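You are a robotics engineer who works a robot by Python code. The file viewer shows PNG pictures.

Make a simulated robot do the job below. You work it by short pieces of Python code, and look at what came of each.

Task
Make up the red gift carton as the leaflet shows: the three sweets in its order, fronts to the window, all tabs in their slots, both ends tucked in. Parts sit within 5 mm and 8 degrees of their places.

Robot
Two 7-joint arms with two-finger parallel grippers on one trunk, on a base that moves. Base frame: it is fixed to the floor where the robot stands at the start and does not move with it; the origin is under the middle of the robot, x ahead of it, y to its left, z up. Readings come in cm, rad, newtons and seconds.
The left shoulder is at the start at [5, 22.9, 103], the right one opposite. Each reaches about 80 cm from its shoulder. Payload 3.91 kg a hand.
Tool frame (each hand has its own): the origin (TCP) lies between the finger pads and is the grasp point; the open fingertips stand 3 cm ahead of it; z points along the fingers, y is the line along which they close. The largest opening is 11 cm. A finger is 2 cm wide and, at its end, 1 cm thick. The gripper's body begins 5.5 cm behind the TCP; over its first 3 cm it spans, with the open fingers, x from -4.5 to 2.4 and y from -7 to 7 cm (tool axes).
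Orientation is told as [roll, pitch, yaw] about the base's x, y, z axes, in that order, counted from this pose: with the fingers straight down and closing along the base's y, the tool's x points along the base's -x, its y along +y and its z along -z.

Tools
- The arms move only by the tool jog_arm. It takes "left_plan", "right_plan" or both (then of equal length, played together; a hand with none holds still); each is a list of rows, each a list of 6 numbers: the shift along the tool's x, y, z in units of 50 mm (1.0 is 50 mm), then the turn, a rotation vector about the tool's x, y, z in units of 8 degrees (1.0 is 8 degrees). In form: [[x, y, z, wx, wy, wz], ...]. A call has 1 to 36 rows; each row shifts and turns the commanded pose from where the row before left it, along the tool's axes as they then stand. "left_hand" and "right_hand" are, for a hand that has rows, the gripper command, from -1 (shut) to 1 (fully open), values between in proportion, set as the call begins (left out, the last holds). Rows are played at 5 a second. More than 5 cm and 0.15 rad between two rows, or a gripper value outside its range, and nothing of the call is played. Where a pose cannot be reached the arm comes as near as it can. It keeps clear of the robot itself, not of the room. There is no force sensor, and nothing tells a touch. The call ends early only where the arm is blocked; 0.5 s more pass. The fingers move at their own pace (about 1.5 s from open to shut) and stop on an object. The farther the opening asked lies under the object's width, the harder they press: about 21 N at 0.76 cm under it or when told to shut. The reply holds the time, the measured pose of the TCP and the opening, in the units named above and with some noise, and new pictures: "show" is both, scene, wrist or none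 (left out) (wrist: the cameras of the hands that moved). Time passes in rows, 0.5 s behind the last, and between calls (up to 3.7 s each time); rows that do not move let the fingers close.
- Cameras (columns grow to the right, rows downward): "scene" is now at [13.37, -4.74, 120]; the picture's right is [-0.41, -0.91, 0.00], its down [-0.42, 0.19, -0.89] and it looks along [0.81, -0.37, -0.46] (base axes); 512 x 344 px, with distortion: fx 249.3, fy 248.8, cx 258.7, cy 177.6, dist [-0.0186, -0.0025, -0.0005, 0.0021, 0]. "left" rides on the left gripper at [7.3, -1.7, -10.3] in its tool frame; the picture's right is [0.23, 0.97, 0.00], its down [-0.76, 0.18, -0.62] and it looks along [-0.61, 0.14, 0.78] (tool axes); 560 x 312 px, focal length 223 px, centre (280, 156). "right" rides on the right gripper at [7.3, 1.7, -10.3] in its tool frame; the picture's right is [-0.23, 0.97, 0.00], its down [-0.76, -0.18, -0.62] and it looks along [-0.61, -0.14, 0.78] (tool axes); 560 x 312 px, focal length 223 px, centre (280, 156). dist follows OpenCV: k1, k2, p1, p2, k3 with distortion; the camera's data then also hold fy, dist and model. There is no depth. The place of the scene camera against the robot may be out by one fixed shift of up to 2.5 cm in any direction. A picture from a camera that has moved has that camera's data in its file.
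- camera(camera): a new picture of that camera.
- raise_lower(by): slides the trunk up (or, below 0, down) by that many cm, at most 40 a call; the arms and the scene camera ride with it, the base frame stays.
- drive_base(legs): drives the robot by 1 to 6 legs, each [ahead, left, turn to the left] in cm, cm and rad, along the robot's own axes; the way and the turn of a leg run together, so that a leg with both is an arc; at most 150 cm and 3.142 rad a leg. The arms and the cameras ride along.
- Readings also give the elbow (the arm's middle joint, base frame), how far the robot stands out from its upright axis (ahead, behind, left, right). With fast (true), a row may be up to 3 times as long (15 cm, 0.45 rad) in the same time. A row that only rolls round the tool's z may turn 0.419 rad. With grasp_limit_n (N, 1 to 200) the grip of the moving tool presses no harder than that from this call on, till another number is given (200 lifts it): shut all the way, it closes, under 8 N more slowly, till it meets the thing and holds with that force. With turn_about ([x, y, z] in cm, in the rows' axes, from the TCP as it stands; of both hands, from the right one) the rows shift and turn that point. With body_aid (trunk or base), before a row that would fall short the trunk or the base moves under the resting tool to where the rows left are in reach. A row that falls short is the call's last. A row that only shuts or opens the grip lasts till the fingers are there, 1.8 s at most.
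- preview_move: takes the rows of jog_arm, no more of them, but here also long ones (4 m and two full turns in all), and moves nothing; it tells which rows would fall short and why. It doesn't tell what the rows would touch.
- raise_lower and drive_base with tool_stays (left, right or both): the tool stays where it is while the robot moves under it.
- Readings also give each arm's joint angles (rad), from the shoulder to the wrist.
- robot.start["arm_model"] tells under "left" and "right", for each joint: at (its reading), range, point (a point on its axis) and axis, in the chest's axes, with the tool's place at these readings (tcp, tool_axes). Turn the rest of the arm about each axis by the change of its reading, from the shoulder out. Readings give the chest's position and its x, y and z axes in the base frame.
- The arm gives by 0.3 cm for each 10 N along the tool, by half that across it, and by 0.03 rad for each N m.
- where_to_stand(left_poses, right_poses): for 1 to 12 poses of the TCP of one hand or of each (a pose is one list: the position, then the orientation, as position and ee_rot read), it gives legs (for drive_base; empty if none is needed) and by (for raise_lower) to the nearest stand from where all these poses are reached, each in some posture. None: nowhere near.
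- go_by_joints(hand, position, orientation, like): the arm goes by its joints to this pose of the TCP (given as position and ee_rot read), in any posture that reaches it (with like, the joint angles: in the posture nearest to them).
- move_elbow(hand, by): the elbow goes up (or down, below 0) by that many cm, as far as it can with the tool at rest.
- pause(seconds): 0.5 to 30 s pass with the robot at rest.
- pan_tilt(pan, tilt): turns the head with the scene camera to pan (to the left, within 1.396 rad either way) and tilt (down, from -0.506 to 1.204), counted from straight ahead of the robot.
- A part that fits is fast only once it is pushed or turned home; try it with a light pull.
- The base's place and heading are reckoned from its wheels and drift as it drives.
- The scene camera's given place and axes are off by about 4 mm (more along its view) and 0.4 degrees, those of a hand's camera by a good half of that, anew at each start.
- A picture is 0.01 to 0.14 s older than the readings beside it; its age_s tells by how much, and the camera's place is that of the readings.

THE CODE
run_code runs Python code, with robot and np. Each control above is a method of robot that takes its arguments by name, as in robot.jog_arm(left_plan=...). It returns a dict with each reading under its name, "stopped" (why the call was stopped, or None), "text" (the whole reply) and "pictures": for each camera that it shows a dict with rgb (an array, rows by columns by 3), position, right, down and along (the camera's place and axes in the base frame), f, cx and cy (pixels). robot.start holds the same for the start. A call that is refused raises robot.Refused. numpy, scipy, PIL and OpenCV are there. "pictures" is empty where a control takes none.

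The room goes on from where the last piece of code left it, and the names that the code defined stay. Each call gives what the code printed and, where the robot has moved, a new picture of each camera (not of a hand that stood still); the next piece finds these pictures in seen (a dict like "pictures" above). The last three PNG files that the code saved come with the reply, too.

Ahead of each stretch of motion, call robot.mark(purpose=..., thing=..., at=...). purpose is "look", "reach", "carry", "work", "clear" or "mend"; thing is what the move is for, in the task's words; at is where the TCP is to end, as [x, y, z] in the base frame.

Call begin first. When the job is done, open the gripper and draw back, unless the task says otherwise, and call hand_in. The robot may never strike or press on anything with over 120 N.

Request:
begin()

```text
The code runs in /workdir/runs/start0.
clock: 0.0
left_position: [35.19, 0.77, 118.11]
left_ee_rot: [0.001, 0.0, 0.0]
left_grip_width: 10.99
left_joint angles: [2.271, 0.182, -1.354, 1.319, -0.923, 2.011, -1.773]
left_elbow: [28.29, 26.61, 123.24]
right_position: [35.76, -32.05, 116.01]
right_ee_rot: [0.001, 0.001, 0.0]
right_grip_width: 10.99
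right_joint angles: [-0.152, 2.353, 0.644, 1.604, -0.745, 1.85, -2.658]
right_elbow: [10.07, -43.86, 125.0]
trunk travel left (down, up): [-25.0, 25.3]
robot x, y, heading: [-0.23, 0.01, -0.003]
stands out: [40.4, 29.5, 33.2, 51.4]
chest position: [0.01, -0.05, 103.05]
chest axes: [[1.0, 0.0, 0.0], [0.0, 1.0, 0.0], [0.0, 0.0, 1.0]]
head pan, tilt: [-0.426, 0.478]
at 0 s; pictures: scene, right, left
```

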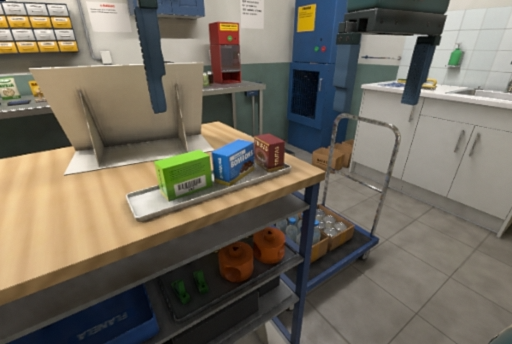

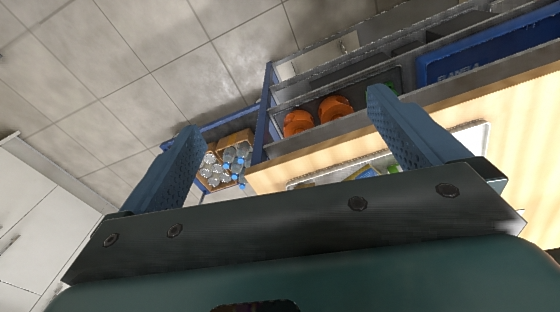

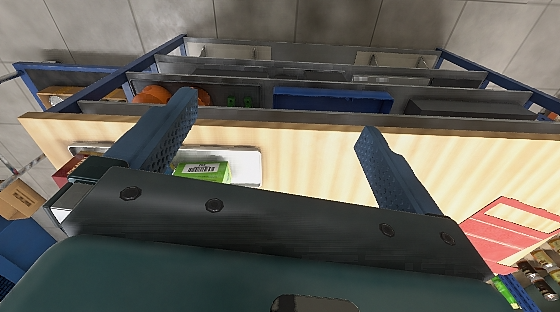

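```python
import pprint
s=robot.start
for k,v in s.items():
    if k=='pictures':
        for c,p in v.items():
            print(c,{kk:(vv if kk!='rgb' else vv.shape) for kk,vv in p.items()})
    else:
        print(k); pprint.pprint(v)
print([m for m in dir(robot) if not m.startswith('_')])
import os; print(os.getcwd(), os.listdir('.'))
```

```text
stopped
None
text
('clock: 0.0\n'
 'left_position: [35.19, 0.77, 118.11]\n'
 'left_ee_rot: [0.001, 0.0, 0.0]\n'
 'left_grip_width: 10.99\n'
 'left_joint angles: [2.271, 0.182, -1.354, 1.319, -0.923, 2.011, -1.773]\n'
 'left_elbow: [28.29, 26.61, 123.24]\n'
 'right_position: [35.76, -32.05, 116.01]\n'
 'right_ee_rot: [0.001, 0.001, 0.0]\n'
 'right_grip_width: 10.99\n'
 'right_joint angles: [-0.152, 2.353, 0.644, 1.604, -0.745, 1.85, -2.658]\n'
 'right_elbow: [10.07, -43.86, 125.0]\n'
 'trunk travel left (down, up): [-25.0, 25.3]\n'
 'robot x, y, heading: [-0.23, 0.01, -0.003]\n'
 'stands out: [40.4, 29.5, 33.2, 51.4]\n'
 'chest position: [0.01, -0.05, 103.05]\n'
 'chest axes: [[1.0, 0.0, 0.0], [0.0, 1.0, 0.0], [0.0, 0.0, 1.0]]\n'
 'head pan, tilt: [-0.426, 0.478]')
clock
0.0
left_position
[35.19, 0.77, 118.11]
left_ee_rot
[0.001, 0.0, 0.0]
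left_grip_width
10.99
left_joint angles
[2.271, 0.182, -1.354, 1.319, -0.923, 2.011, -1.773]
left_elbow
[28.29, 26.61, 123.24]
right_position
[35.76, -32.05, 116.01]
right_ee_rot
[0.001, 0.001, 0.0]
right_grip_width
10.99
right_joint angles
[-0.152, 2.353, 0.644, 1.604, -0.745, 1.85, -2.658]
right_elbow
[10.07, -43.86, 125.0]
trunk travel left (down, up)
[-25.0, 25.3]
robot x, y, heading
[-0.23, 0.01, -0.003]
stands out
[40.4, 29.5, 33.2, 51.4]
chest position
[0.01, -0.05, 103.05]
chest axes
[[1.0, 0.0, 0.0], [0.0, 1.0, 0.0], [0.0, 0.0, 1.0]]
head pan, tilt
[-0.426, 0.478]
scene {'position': array([ 13.37,  -4.74, 120.  ]), 'right': array([-0.4135, -0.9105,  0.    ]), 'down': array([-0.4188,  0.1902, -0.8879]), 'along': array([ 0.8085, -0.3672, -0.46  ]), 'f': 249.3, 'cx': 258.7, 'cy': 177.6, 'fy': 248.8, 'dist': array([-0.0186, -0.0025, -0.0005,  0.0021,  0.    ]), 'model': 'radial', 'age_s': 0.054, 'rgb': (344, 512, 3)}
right {'position': array([ 28.58, -30.26, 126.13]), 'right': array([ 0.2271,  0.9739, -0.0012]), 'down': array([ 0.7615, -0.1767,  0.6236]), 'along': array([ 0.607 , -0.1425, -0.7818]), 'f': 222.6, 'cx': 280.0, 'cy': 156.0, 'age_s': 0.034, 'rgb': (312, 560, 3)}
left {'position': array([ 28.12,  -1.01, 128.46]), 'right': array([-2.270e-01,  9.739e-01, -6.000e-04]), 'down': array([0.761 , 0.1777, 0.6239]), 'along': array([ 0.6078,  0.1411, -0.7815]), 'f': 222.6, 'cx': 280.0, 'cy': 156.0, 'age_s': 0.025, 'rgb': (312, 560, 3)}
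arm_model
{'left': {'at': [2.27137,
                 0.18082,
                 -1.3549,
                 1.32034,
                 -0.92345,
                 2.00992,
                 -1.77343],
          'axis': [[0.0, -1.0, 0.0],
                   [-0.6447, 0.0, 0.7644],
                   [-0.7519, -0.1799, -0.6342],
                   [0.6592, -0.2108, -0.7218],
                   [-0.1827, 0.8863, -0.4256],
                   [0.9794, 0.2019, 0.0],
                   [-0.0001, 0.0005, 1.0]],
          'point': [[5.0, 16.46, 0.0],
                    [5.0, 22.9, 0.0],
                    [11.99, 24.57, 5.9],
                    [28.3, 26.56, 20.21],
                    [31.52, 18.87, 25.39],
                    [35.24, 0.79, 34.07],
                    [35.24, 0.79, 28.57]],
          'range': [[-1.15192, 2.96706],
                    [-0.40143, 2.56563],
                    [-2.56563, 2.56563],
                    [0.03491, 2.51327],
                    [-2.86234, 2.86234],
                    [-2.00713, 2.00713],
                    [-3.00197, 3.00197]],
          'slides': [False, False, False, False, False, False, False],
          'tcp': [35.24, 0.78, 15.07],
          'tool_axes': [[-1.0, -0.0008, -0.0001],
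                        [-0.0008, 1.0, -0.0005],
                        [0.0001, -0.0005, -1.0]]},
 'right': {'at': [-0.15254,
                  2.35288,
                  0.64455,
                  1.60448,
                  -0.7456,
                  1.8504,
                  -2.65761],
           'axis': [[0.0, -1.0, 0.0],
                    [-0.9884, 0.0, 0.152],
                    [0.1071, -0.7095, 0.6965],
                    [-0.5076, 0.5633, 0.6519],
                    [0.8508, 0.447, 0.2762],
                    [-0.4651, 0.8853, -0.0001],
                    [0.0004, 0.0001, -1.0]],
           'point': [[5.0, -16.46, 0.0],
                     [5.0, -22.9, 0.0],
                     [6.0, -29.5, 6.48],
                     [10.03, -44.05, 22.19],
                     [18.47, -41.15, 26.26],
                     [35.83, -32.03, 31.89],
                     [35.83, -32.03, 26.39]],
           'range': [[-1.15192, 2.96706],
                     [-0.40143, 2.56563],
                     [-2.56563, 2.56563],
                     [0.03491, 2.51327],
                     [-2.86234, 2.86234],
                     [-2.00713, 2.00713],
                     [-3.00197, 3.00197]],
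           'slides': [False, False, False, False, False, False, False],
           'tcp': [35.83, -32.03, 12.89],
           'tool_axes': [[-1.0, 0.0002, -0.0004],
                         [0.0002, 1.0, 0.0001],
                         [0.0004, 0.0001, -1.0]]}}
['Refused', 'start']
/workdir/runs/start0 ['now.json', '.link', '.new', '.mark', '.shown', 'printed.txt', 'pics']
at 0 s; pictures: none, as the robot has not moved
```

```python
from PIL import Image
import cv2
def save(p,name,scale=2,crop=None):
    im=p['rgb'] if isinstance(p,dict) else p
    if crop is not None:
        x0,y0,x1,y1=crop; im=im[y0:y1,x0:x1]
    im=cv2.resize(np.ascontiguousarray(im),None,fx=scale,fy=scale,interpolation=cv2.INTER_CUBIC)
    Image.fromarray(im).save(name)
P={}
P['s0']=s['pictures']['scene'];P['l0']=s['pictures']['left'];P['r0']=s['pictures']['right']
robot.mark(purpose='look',thing='carton and leaflet',at=[35.2,0.8,118.1])
r=robot.pan_tilt(pan=0.45,tilt=0.6)
print(r['text'])
P['s1']=r['pictures']['scene']
save(P['s1'],'a.png',2.5)
```

```text
clock: 1.6
left_position: [35.19, 0.77, 118.12]
left_ee_rot: [0.001, 0.0, 0.0]
left_grip_width: 10.99
left_joint angles: [2.271, 0.182, -1.354, 1.319, -0.923, 2.011, -1.773]
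left_elbow: [28.29, 26.61, 123.24]
right_position: [35.76, -32.05, 116.01]
right_ee_rot: [0.001, 0.001, 0.0]
right_grip_width: 10.99
right_joint angles: [-0.152, 2.353, 0.644, 1.604, -0.745, 1.85, -2.658]
right_elbow: [10.07, -43.86, 125.0]
trunk travel left (down, up): [-25.0, 25.3]
robot x, y, heading: [-0.23, 0.01, -0.003]
stands out: [40.4, 29.5, 33.2, 51.4]
chest position: [0.01, -0.05, 103.05]
chest axes: [[1.0, 0.0, 0.0], [0.0, 1.0, 0.0], [0.0, 0.0, 1.0]]
head pan, tilt: [0.45, 0.602]
at 2 s; pictures: scene, a.png
```

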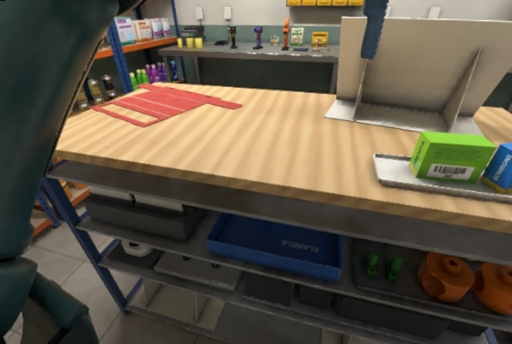

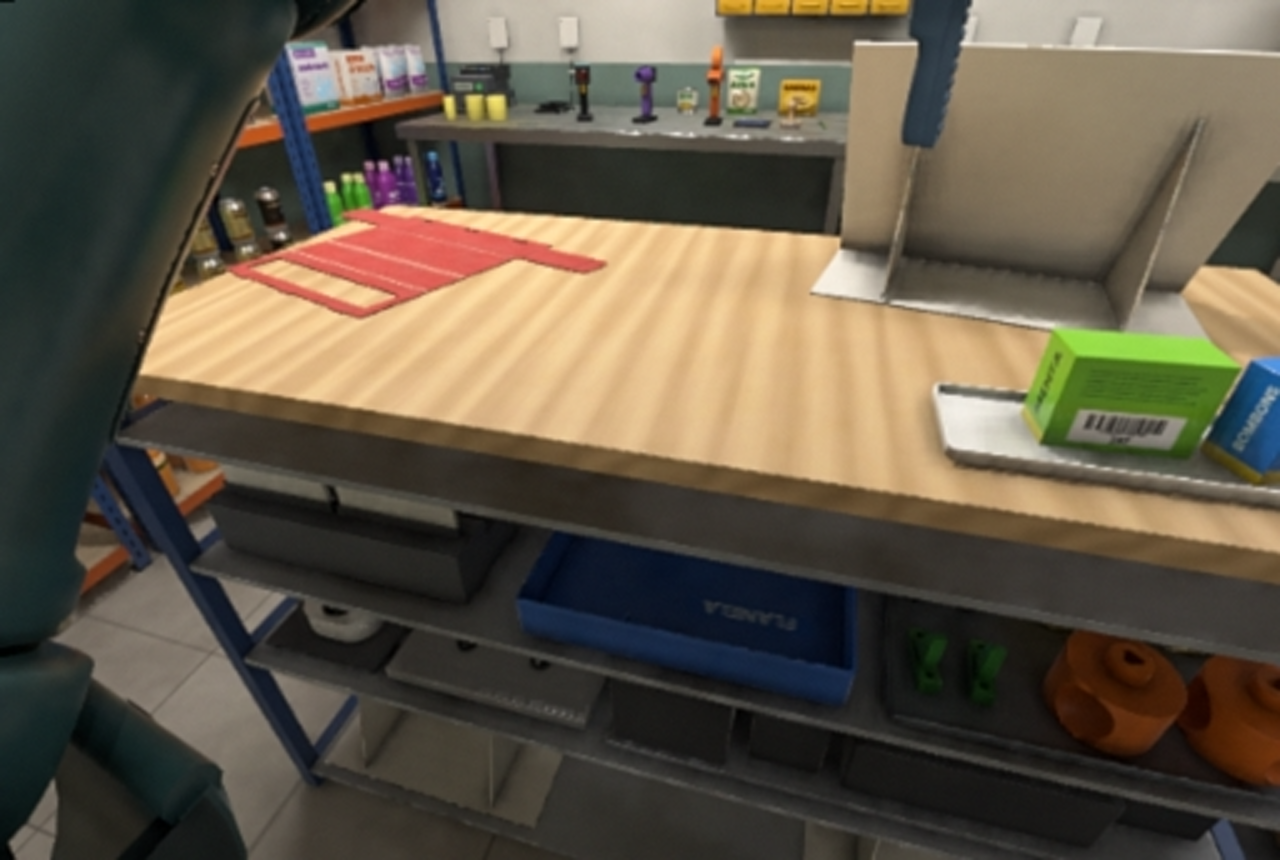

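```python
from scipy.spatial.transform import Rotation as Rot
def ray(p,u,v):
    f=p['f']; fy=p.get('fy',f)
    if 'dist' in p and p['dist'] is not None:
        K=np.array([[f,0,p['cx']],[0,fy,p['cy']],[0,0,1.]])
        x,y=cv2.undistortPoints(np.array([[[u,v]]],float),K,np.array(p['dist'],float))[0,0]
    else:
        x=(u-p['cx'])/f; y=(v-p['cy'])/fy
    d=np.array(p['along'])+x*np.array(p['right'])+y*np.array(p['down'])
    return np.array(p['position'],float), d/np.linalg.norm(d)
def onz(p,u,v,z):
    o,d=ray(p,u,v); return o+d*(z-o[2])/d[2]
def onplane(p,u,v,p0,n):
    o,d=ray(p,u,v); n=np.array(n,float); return o+d*np.dot(np.array(p0)-o,n)/np.dot(d,n)
def proj(p,X):
    X=np.atleast_2d(np.array(X,float))-np.array(p['position'])
    c=np.stack([X@np.array(p['right']),X@np.array(p['down']),X@np.array(p['along'])],1)
    x=c[:,0]/c[:,2]; y=c[:,1]/c[:,2]
    if 'dist' in p and p['dist'] is not None:
        k1,k2,p1,p2,k3=p['dist']; r2=x*x+y*y; k=1+k1*r2+k2*r2**2+k3*r2**3
        x,y=x*k+2*p1*x*y+p2*(r2+2*x*x), y*k+p1*(r2+2*y*y)+2*p2*x*y
    return np.stack([p['f']*x+p['cx'],p.get('fy',p['f'])*y+p['cy']],1)
def tri(obs):
    A=np.zeros((3,3));b=np.zeros(3);rs=[]
    for p,u,v in obs:
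        o,d=ray(p,u,v);M=np.eye(3)-np.outer(d,d);A+=M;b+=M@o;rs.append((o,d))
    X=np.linalg.solve(A,b)
    return X,[float(np.linalg.norm(np.cross(X-o,d))) for o,d in rs]
np.set_printoptions(precision=2,suppress=True,linewidth=150)
save(P['l0'],'a.png',2.5); save(P['r0'],'b.png',2.5); save(P['s0'],'c.png',2.5)
```

```text
at 2 s; pictures: a.png, b.png, c.png
```

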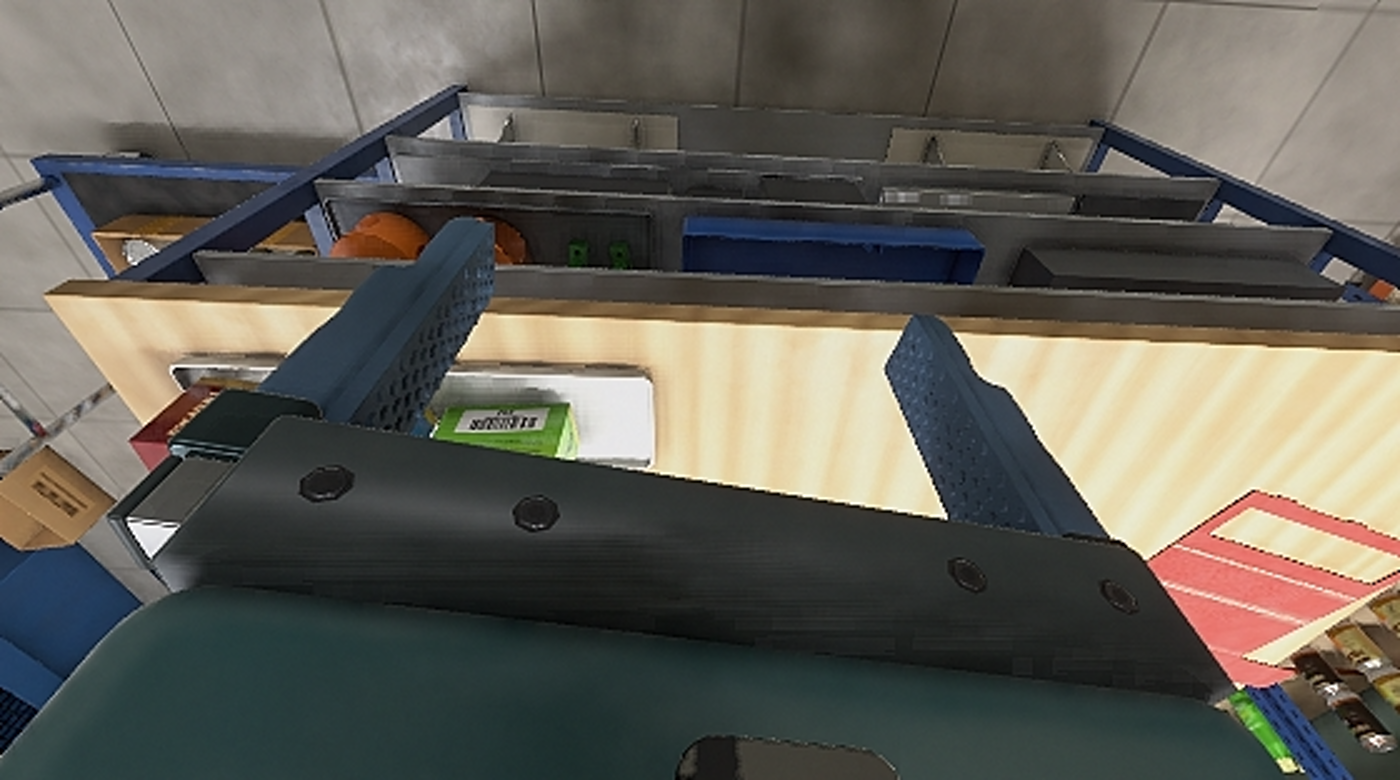

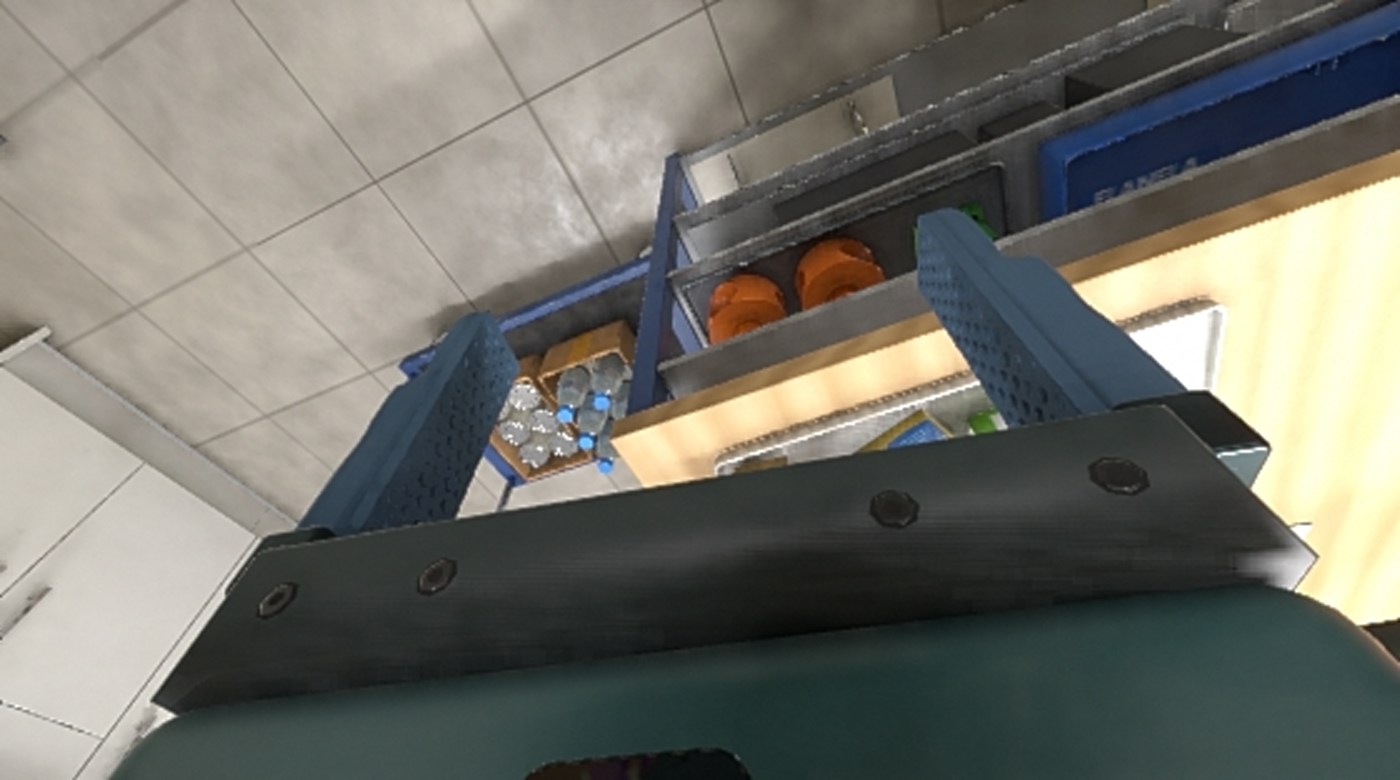

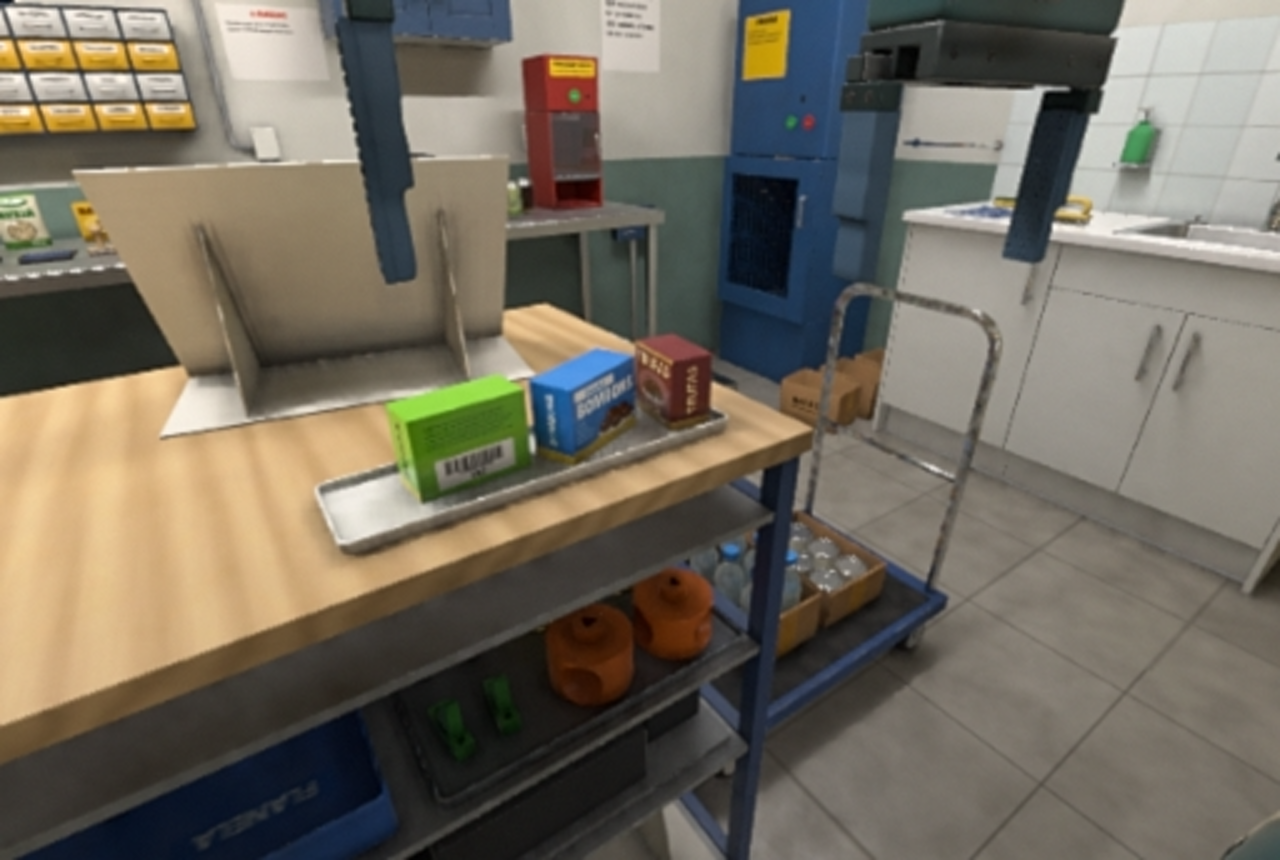

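```python
k=1/2.5
X,e=tri([(P['s0'],812*k,429*k),(P['l0'],46*k,294*k),(P['r0'],611*k,437*k)]);print('table corner',X,e)
Z=X[2]
for n,(u,v) in dict(edgeL=(0,728),farR=(546,304),farL=(0,398),standA=(161,436),standB=(535,375),standC=(502,338),standD=(189,377),trayFL=(349,552),trayBL=(316,488),trayFR=(727,427)).items():
    print(n,onz(P['s0'],u*k,v*k,Z))
for n,(u,v) in dict(nearL=(133,373),edge=(1280,545),farL=(385,206),far=(840,236),c1=(229,270),c2=(362,317),c3=(607,265),c4=(346,212),c5=(523,259),standA=(811,292)).items():
    print(n,onz(P['s1'],u*k,v*k,Z))
print(tri([(P['s1'],362*k,317*k),(P['l0'],1256*k,491*k)]))
```

```text
table corner [ 59.8  -45.25  90.77] [0.44948332935789026, 0.24074624926598698, 0.4200368905211896]
edgeL [48.41 18.67 90.77]
farR [122.51 -34.27  90.77]
farL [108.85  39.45  90.77]
standA [87.77 18.24 90.77]
standB [ 88.54 -22.92  90.77]
standC [105.93 -22.52  90.77]
standD [106.95  18.74  90.77]
trayFL [57.76  0.24 90.77]
trayBL [69.22  2.74 90.77]
trayFR [ 64.81 -37.58  90.77]
nearL [38.62 72.53 90.77]
edge [ 56.69 -19.5   90.77]
farL [97.5  98.52 90.77]
far [113.59  20.31  90.77]
c1 [62.32 92.01 90.77]
c2 [58.25 62.63 90.77]
c3 [85.89 46.1  90.77]
c4 [ 91.44 101.73  90.77]
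c5 [83.1  57.99 90.77]
standA [87.87 18.65 90.77]
(array([55.96, 60.04, 92.41]), [0.3799085630126557, 0.3799085630126452])
at 2 s; pictures: none, as the robot has not moved
```

```python
robot.mark(purpose='look',thing='way round the table to the leaflet',at=[35.2,0.8,118.1])
r=robot.pan_tilt(pan=1.2,tilt=0.45)
P['s2']=r['pictures']['scene']
save(P['s2'],'a.png',2.5)
```

```text
at 3 s; pictures: scene, a.png
```

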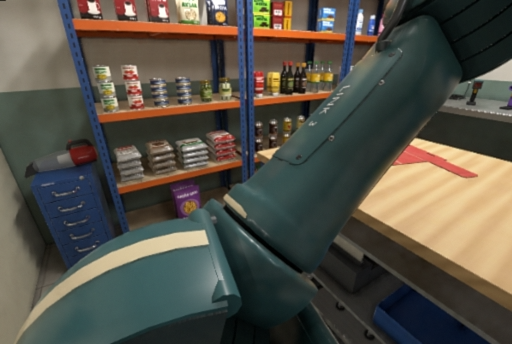

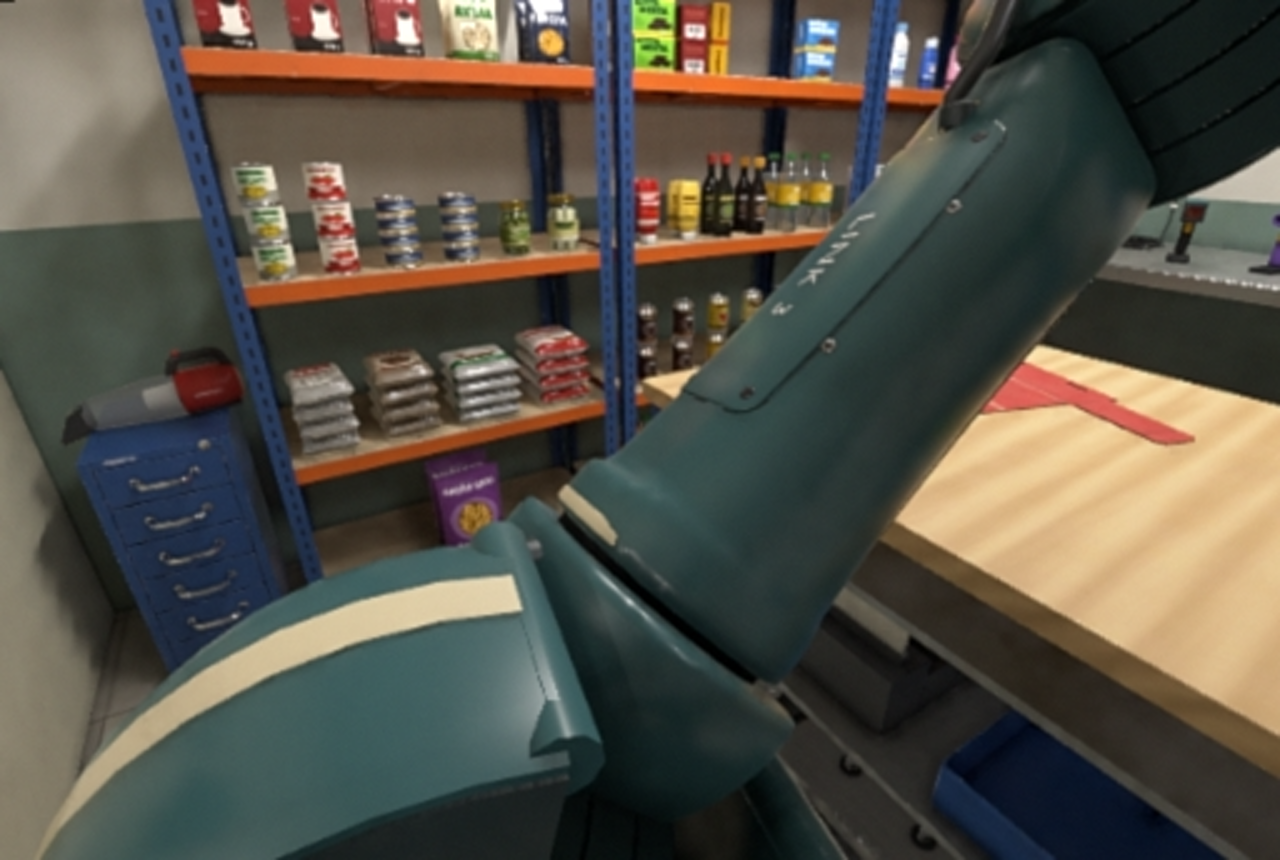

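```python
Z=91.2
print('table corner NL',onz(P['s2'],643*k,381*k,Z))
for n,(u,v) in dict(wallcorner=(118,612),wall=(75,775),cab=(172,672),post=(313,590),shelfboard=(340,580)).items():
    print(n,onz(P['s2'],u*k,v*k,0))
# shelf corner points seen in s1,s2 (same camera centre nearly) and l0
print(P['s1']['position'],P['s2']['position'])
for z in (40,45,50,55,60):
    print(z,onz(P['s2'],297*k,470*k,z),onz(P['s2'],603*k,403*k,z))
for n,(u,v) in dict(trolleyA=(908,650),trolleyB=(722,775),cabinet=(880,432),cab2=(1246,594),machine=(722,365),machine2=(780,383),legR=(655,400)).items():
    print(n,onz(P['s0'],u*k,v*k,0))
for z in (85,90,95):
    print(z,onz(P['s0'],664*k,211*k,z),onz(P['s0'],0*k,280*k,z),onz(P['s1'],397*k,126*k,z),onz(P['s1'],845*k,143*k,z))
```

```text
table corner NL [35.62 85.92 91.2 ]
wallcorner [-85.97 194.37   0.  ]
wall [-76.56 135.17   0.  ]
cab [-64.56 162.15  -0.  ]
post [-33.2 185.4   0. ]
shelfboard [-25.76 187.74   0.  ]
[ 12.83   4.79 118.61] [  7.1   10.78 120.34]
40 [-28.67 185.69  40.  ] [ 65.   202.21  40.  ]
45 [-26.44 174.8   45.  ] [ 61.4 190.3  45. ]
50 [-24.22 163.91  50.  ] [ 57.8  178.39  50.  ]
55 [-21.99 153.03  55.  ] [ 54.19 166.47  55.  ]
60 [-19.76 142.14  60.  ] [ 50.59 154.56  60.  ]
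trolleyA [  92.06 -113.81    0.  ]
trolleyB [ 81.91 -52.89   0.  ]
cabinet [ 192.66 -197.57   -0.  ]
cab2 [  66.73 -218.69    0.  ]
machine [ 293.9  -177.95    0.  ]
machine2 [ 258.3 -191.5    0. ]
legR [ 264.93 -123.38    0.  ]
85 [ 276.95 -132.77   85.  ] [231.66  84.5   85.  ] [211.23 208.38  85.  ] [242.56  43.65  85.  ]
90 [ 239.29 -114.48   90.  ] [200.48  71.75  90.  ] [181.71 178.09  90.  ] [208.38  37.87  90.  ]
95 [201.64 -96.19  95.  ] [169.29  59.    95.  ] [152.2  147.81  95.  ] [174.21  32.09  95.  ]
at 3 s; pictures: none, as the robot has not moved
```

```python
th=np.arctan2(59.8-35.62,85.92+45.25); print(th)
def topview(p,c,half,z,res=0.05,ang=0.0):
    # picture up = direction ang, left = ang+90deg
    n=int(2*half/res); a=np.array([np.cos(ang),np.sin(ang),0]); l=np.array([-np.sin(ang),np.cos(ang),0])
    jj,ii=np.meshgrid(np.arange(n),np.arange(n))
    X=np.array([c[0],c[1],z])+(half-ii[...,None]*res)*a+(half-jj[...,None]*res)*l
    uv=proj(p,X.reshape(-1,3)).reshape(n,n,2).astype(np.float32)
    return cv2.remap(np.ascontiguousarray(p['rgb']),uv[...,0],uv[...,1],cv2.INTER_CUBIC)
Image.fromarray(topview(P['s1'],[75,70],40,91.3,0.08,th)).save('a.png')
save(P['s1'],'b.png',7,(80,70,255,140))
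```

```text
0.18229443296225714
at 3 s; pictures: a.png, b.png
```

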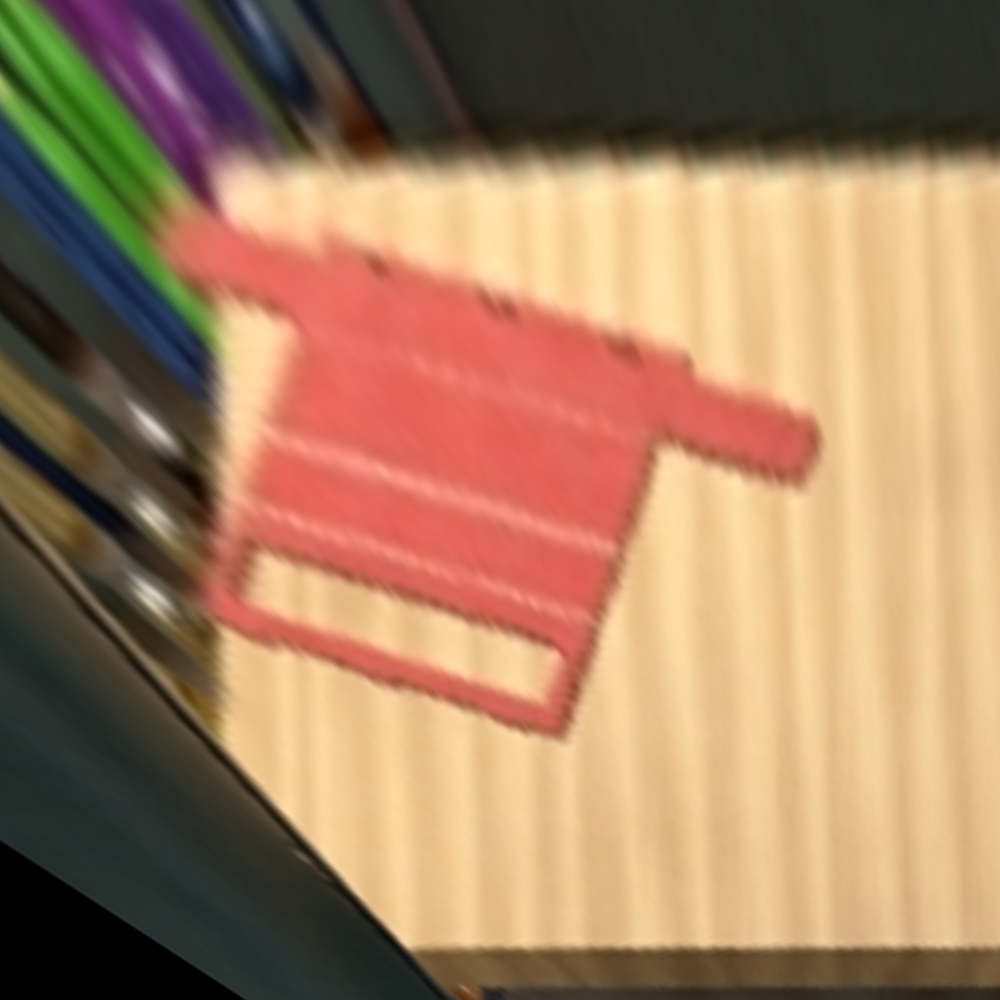

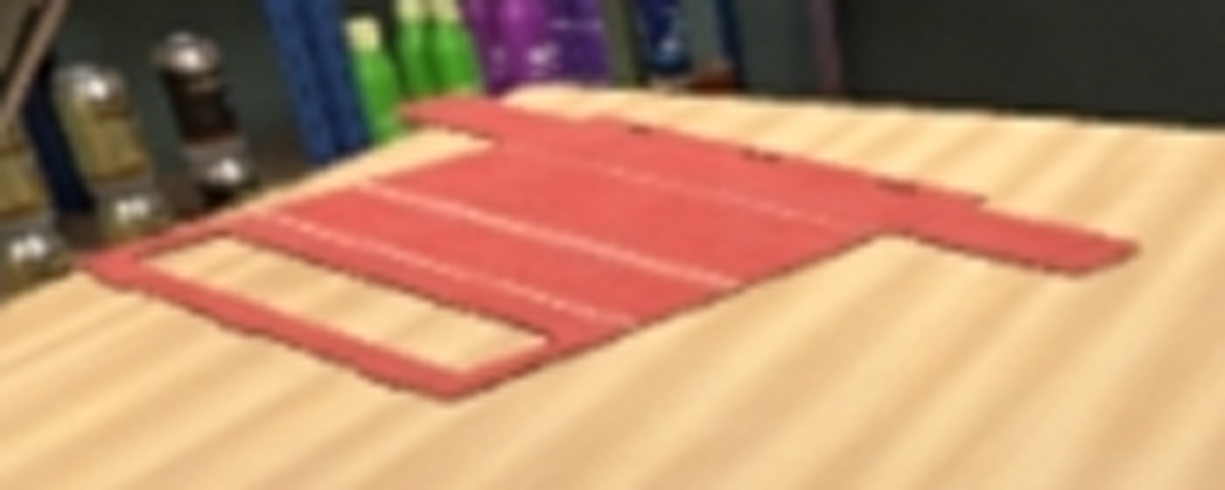

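```python
V=np.array([np.cos(th),np.sin(th)]);U=np.array([-np.sin(th),np.cos(th)])
def vu(v,u): return v*V+u*U
def leg(p0,p1):
    # constant-twist leg from pose p0 to p1 (x,y,heading)
    d=np.array(p1[:2])-np.array(p0[:2]);c,s_=np.cos(p0[2]),np.sin(p0[2])
    b=np.array([c*d[0]+s_*d[1],-s_*d[0]+c*d[1]]);a=(p1[2]-p0[2]+np.pi)%(2*np.pi)-np.pi
    if abs(a)<1e-6: return [float(b[0]),float(b[1]),0.]
    M=np.array([[np.sin(a),-(1-np.cos(a))],[1-np.cos(a),np.sin(a)]])/a
    t=np.linalg.solve(M,b);return [float(t[0]),float(t[1]),float(a)]
last=r
def base(): return last['robot x, y, heading']
robot.mark(purpose='look',thing='carton and leaflet',at=[22,72,133])
last=robot.raise_lower(by=15)
last=robot.pan_tilt(pan=0,tilt=0.75)
L=leg(base(),[*vu(2,64),th]);print(L)
last=robot.drive_base(legs=[L]);print(last['text'])
P['s3']=last['pictures']['scene'];save(P['s3'],'a.png',2.5)
```

```text
[-3.7066395750043695, 63.97147990595041, 0.185294432962257]
clock: 14.7
left_position: [31.06, 36.38, 133.13]
left_ee_rot: [0.001, 0.0, 0.114]
left_grip_width: 10.99
left_joint angles: [2.271, 0.18, -1.353, 1.318, -0.923, 2.012, -1.773]
left_elbow: [21.58, 61.25, 138.08]
right_position: [35.44, 4.0, 131.0]
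right_ee_rot: [0.0, 0.0, 0.112]
right_grip_width: 10.99
right_joint angles: [-0.154, 2.353, 0.648, 1.604, -0.747, 1.852, -2.656]
right_elbow: [11.47, -11.02, 140.31]
trunk travel left (down, up): [-40.0, 10.3]
robot x, y, heading: [-3.48, 32.09, 0.114]
stands out: [40.4, 29.5, 33.1, 51.4]
chest position: [-3.75, 31.77, 117.91]
chest axes: [[0.9937, 0.1118, 0.0], [-0.1118, 0.9937, 0.0], [0.0, 0.0, 1.0]]
head pan, tilt: [0.002, 0.749]
stopped in leg 1: the robot was blocked (the scanner: something stands in the base's way); the commanded pose is now the measured one
at 15 s; pictures: scene, right, left, a.png
```

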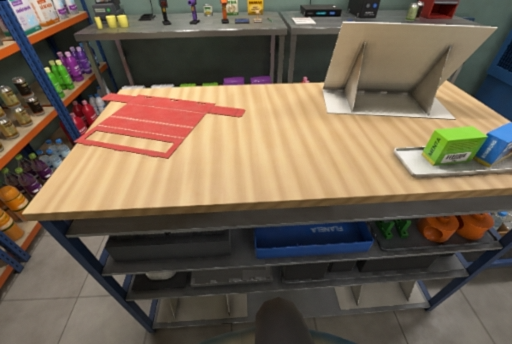

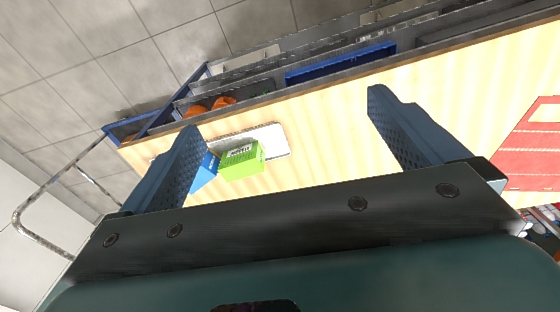

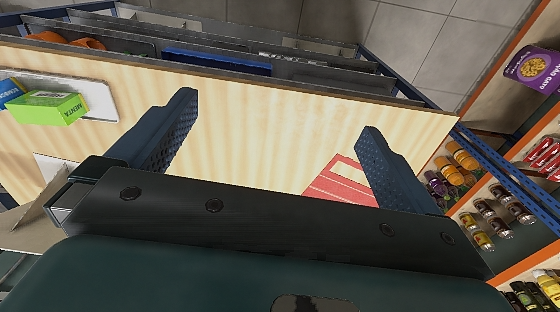

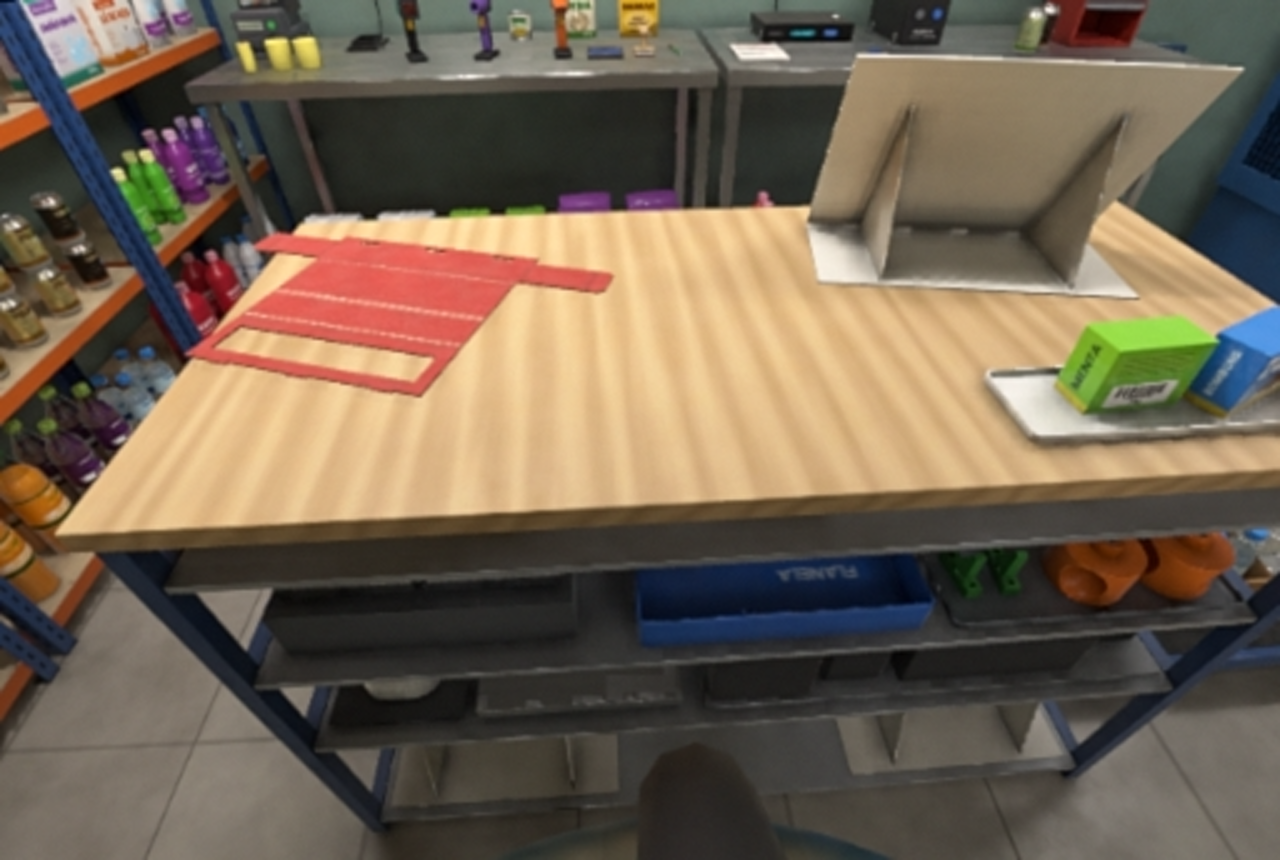

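```python
P['l3']=seen['left'];P['r3']=seen['right']
robot.mark(purpose='look',thing='floor left of the base',at=[31,36.4,133.1])
last=robot.pan_tilt(pan=1.39,tilt=1.2)
P['s4']=last['pictures']['scene'];save(P['s4'],'a.png',2.5)
```

```text
at 17 s; pictures: scene, a.png
```

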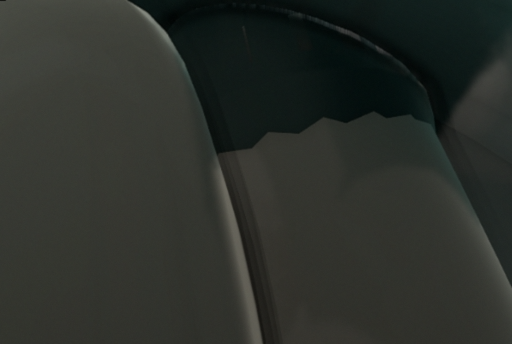

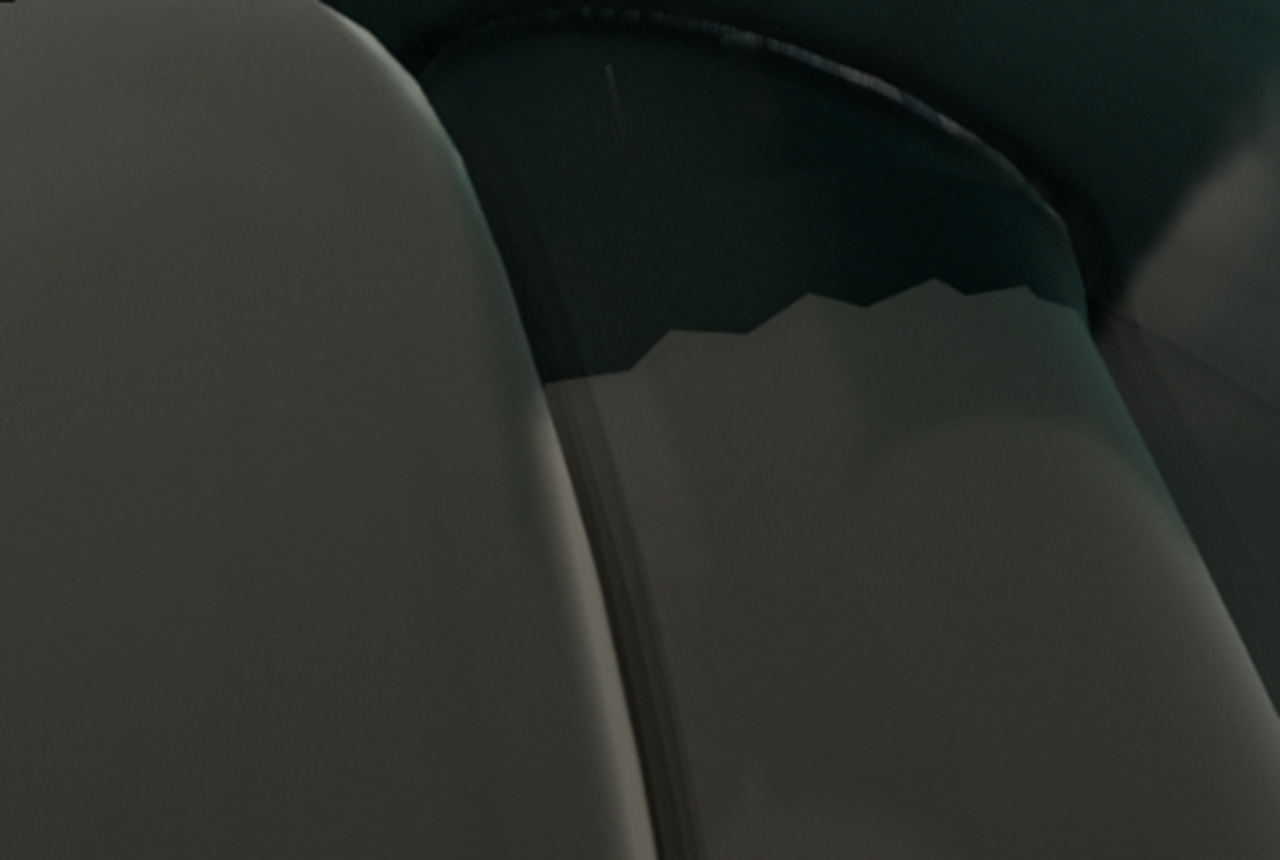

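```python
last=robot.pan_tilt(pan=0.55,tilt=1.1)
P['s5']=last['pictures']['scene'];save(P['s5'],'a.png',2.5)
```

```text
at 18 s; pictures: scene, a.png
```

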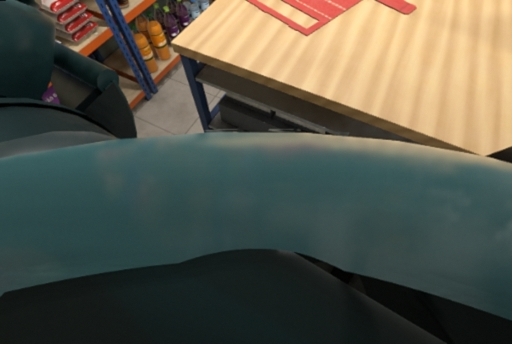

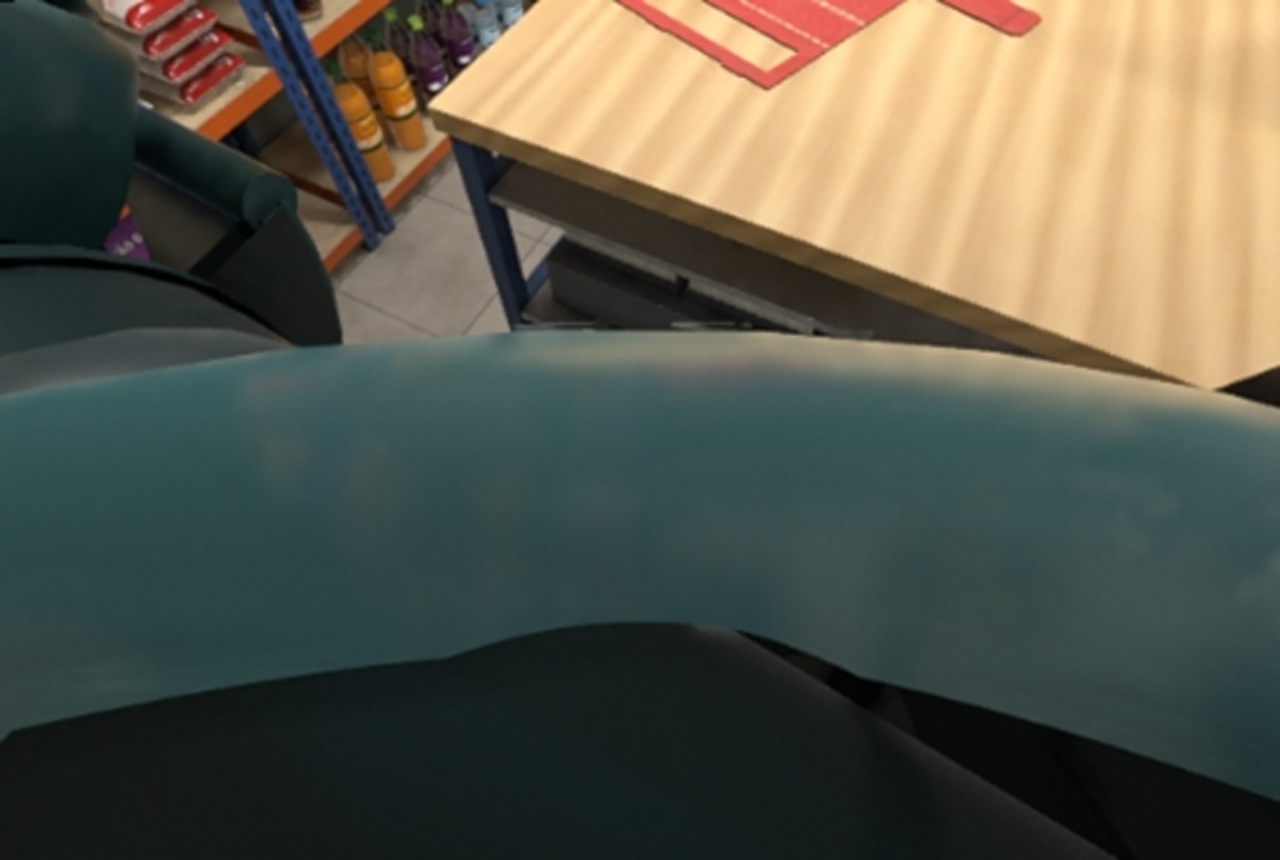

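```python
def tvu(X): return np.array([X[:2]@V,X[:2]@U,X[2]])
print('post',tvu(onz(P['s5'],385*k,234*k,0)),tvu(onz(P['s5'],372*k,249*k,0)),tvu(onz(P['s3'],50*k,680*k,0)))
print('legs',tvu(onz(P['s3'],378*k,830*k,0)),tvu(onz(P['s3'],1072*k,775*k,0)))
for n,(u,v) in dict(NL=(55,535),FL=(305,222),FR=(1117,203),edge=(1280,470)).items(): print(n,tvu(onz(P['s3'],u*k,v*k,91.3)))
X,e=tri([(P['s3'],55*k,535*k),(P['s2'],643*k,381*k),(P['l3'],460,117.5),(P['s5'],428*k,107*k)]);print(tvu(X),e)
print('basefront',tvu(onz(P['s3'],700*k,822*k,25)), tvu(np.array([*base()[:2],0])))
save(P['l3'],'a.png',2.5);save(P['r3'],'b.png',2.5)
Image.fromarray(topview(P['s2'],[0,120],120,0,0.25,th)).save('c.png')
```

```text
post [ 94.44 161.94   0.  ] [ 88.25 161.58   0.  ] [ 87.95 161.21   0.  ]
legs [53.72 79.21  0.  ] [ 54.06 -56.48   0.  ]
NL [51.02 78.9  91.3 ]
FL [114.25  78.56  91.3 ]
FR [112.78 -54.58  91.3 ]
edge [ 51.25 -30.62  91.3 ]
[51.3  79.81 90.76] [0.33039282039849105, 0.39373176843220337, 0.845785909043645, 0.1529809941415152]
basefront [44.47 20.92 25.  ] [ 2.4  32.19  0.  ]
at 18 s; pictures: a.png, b.png, c.png
```

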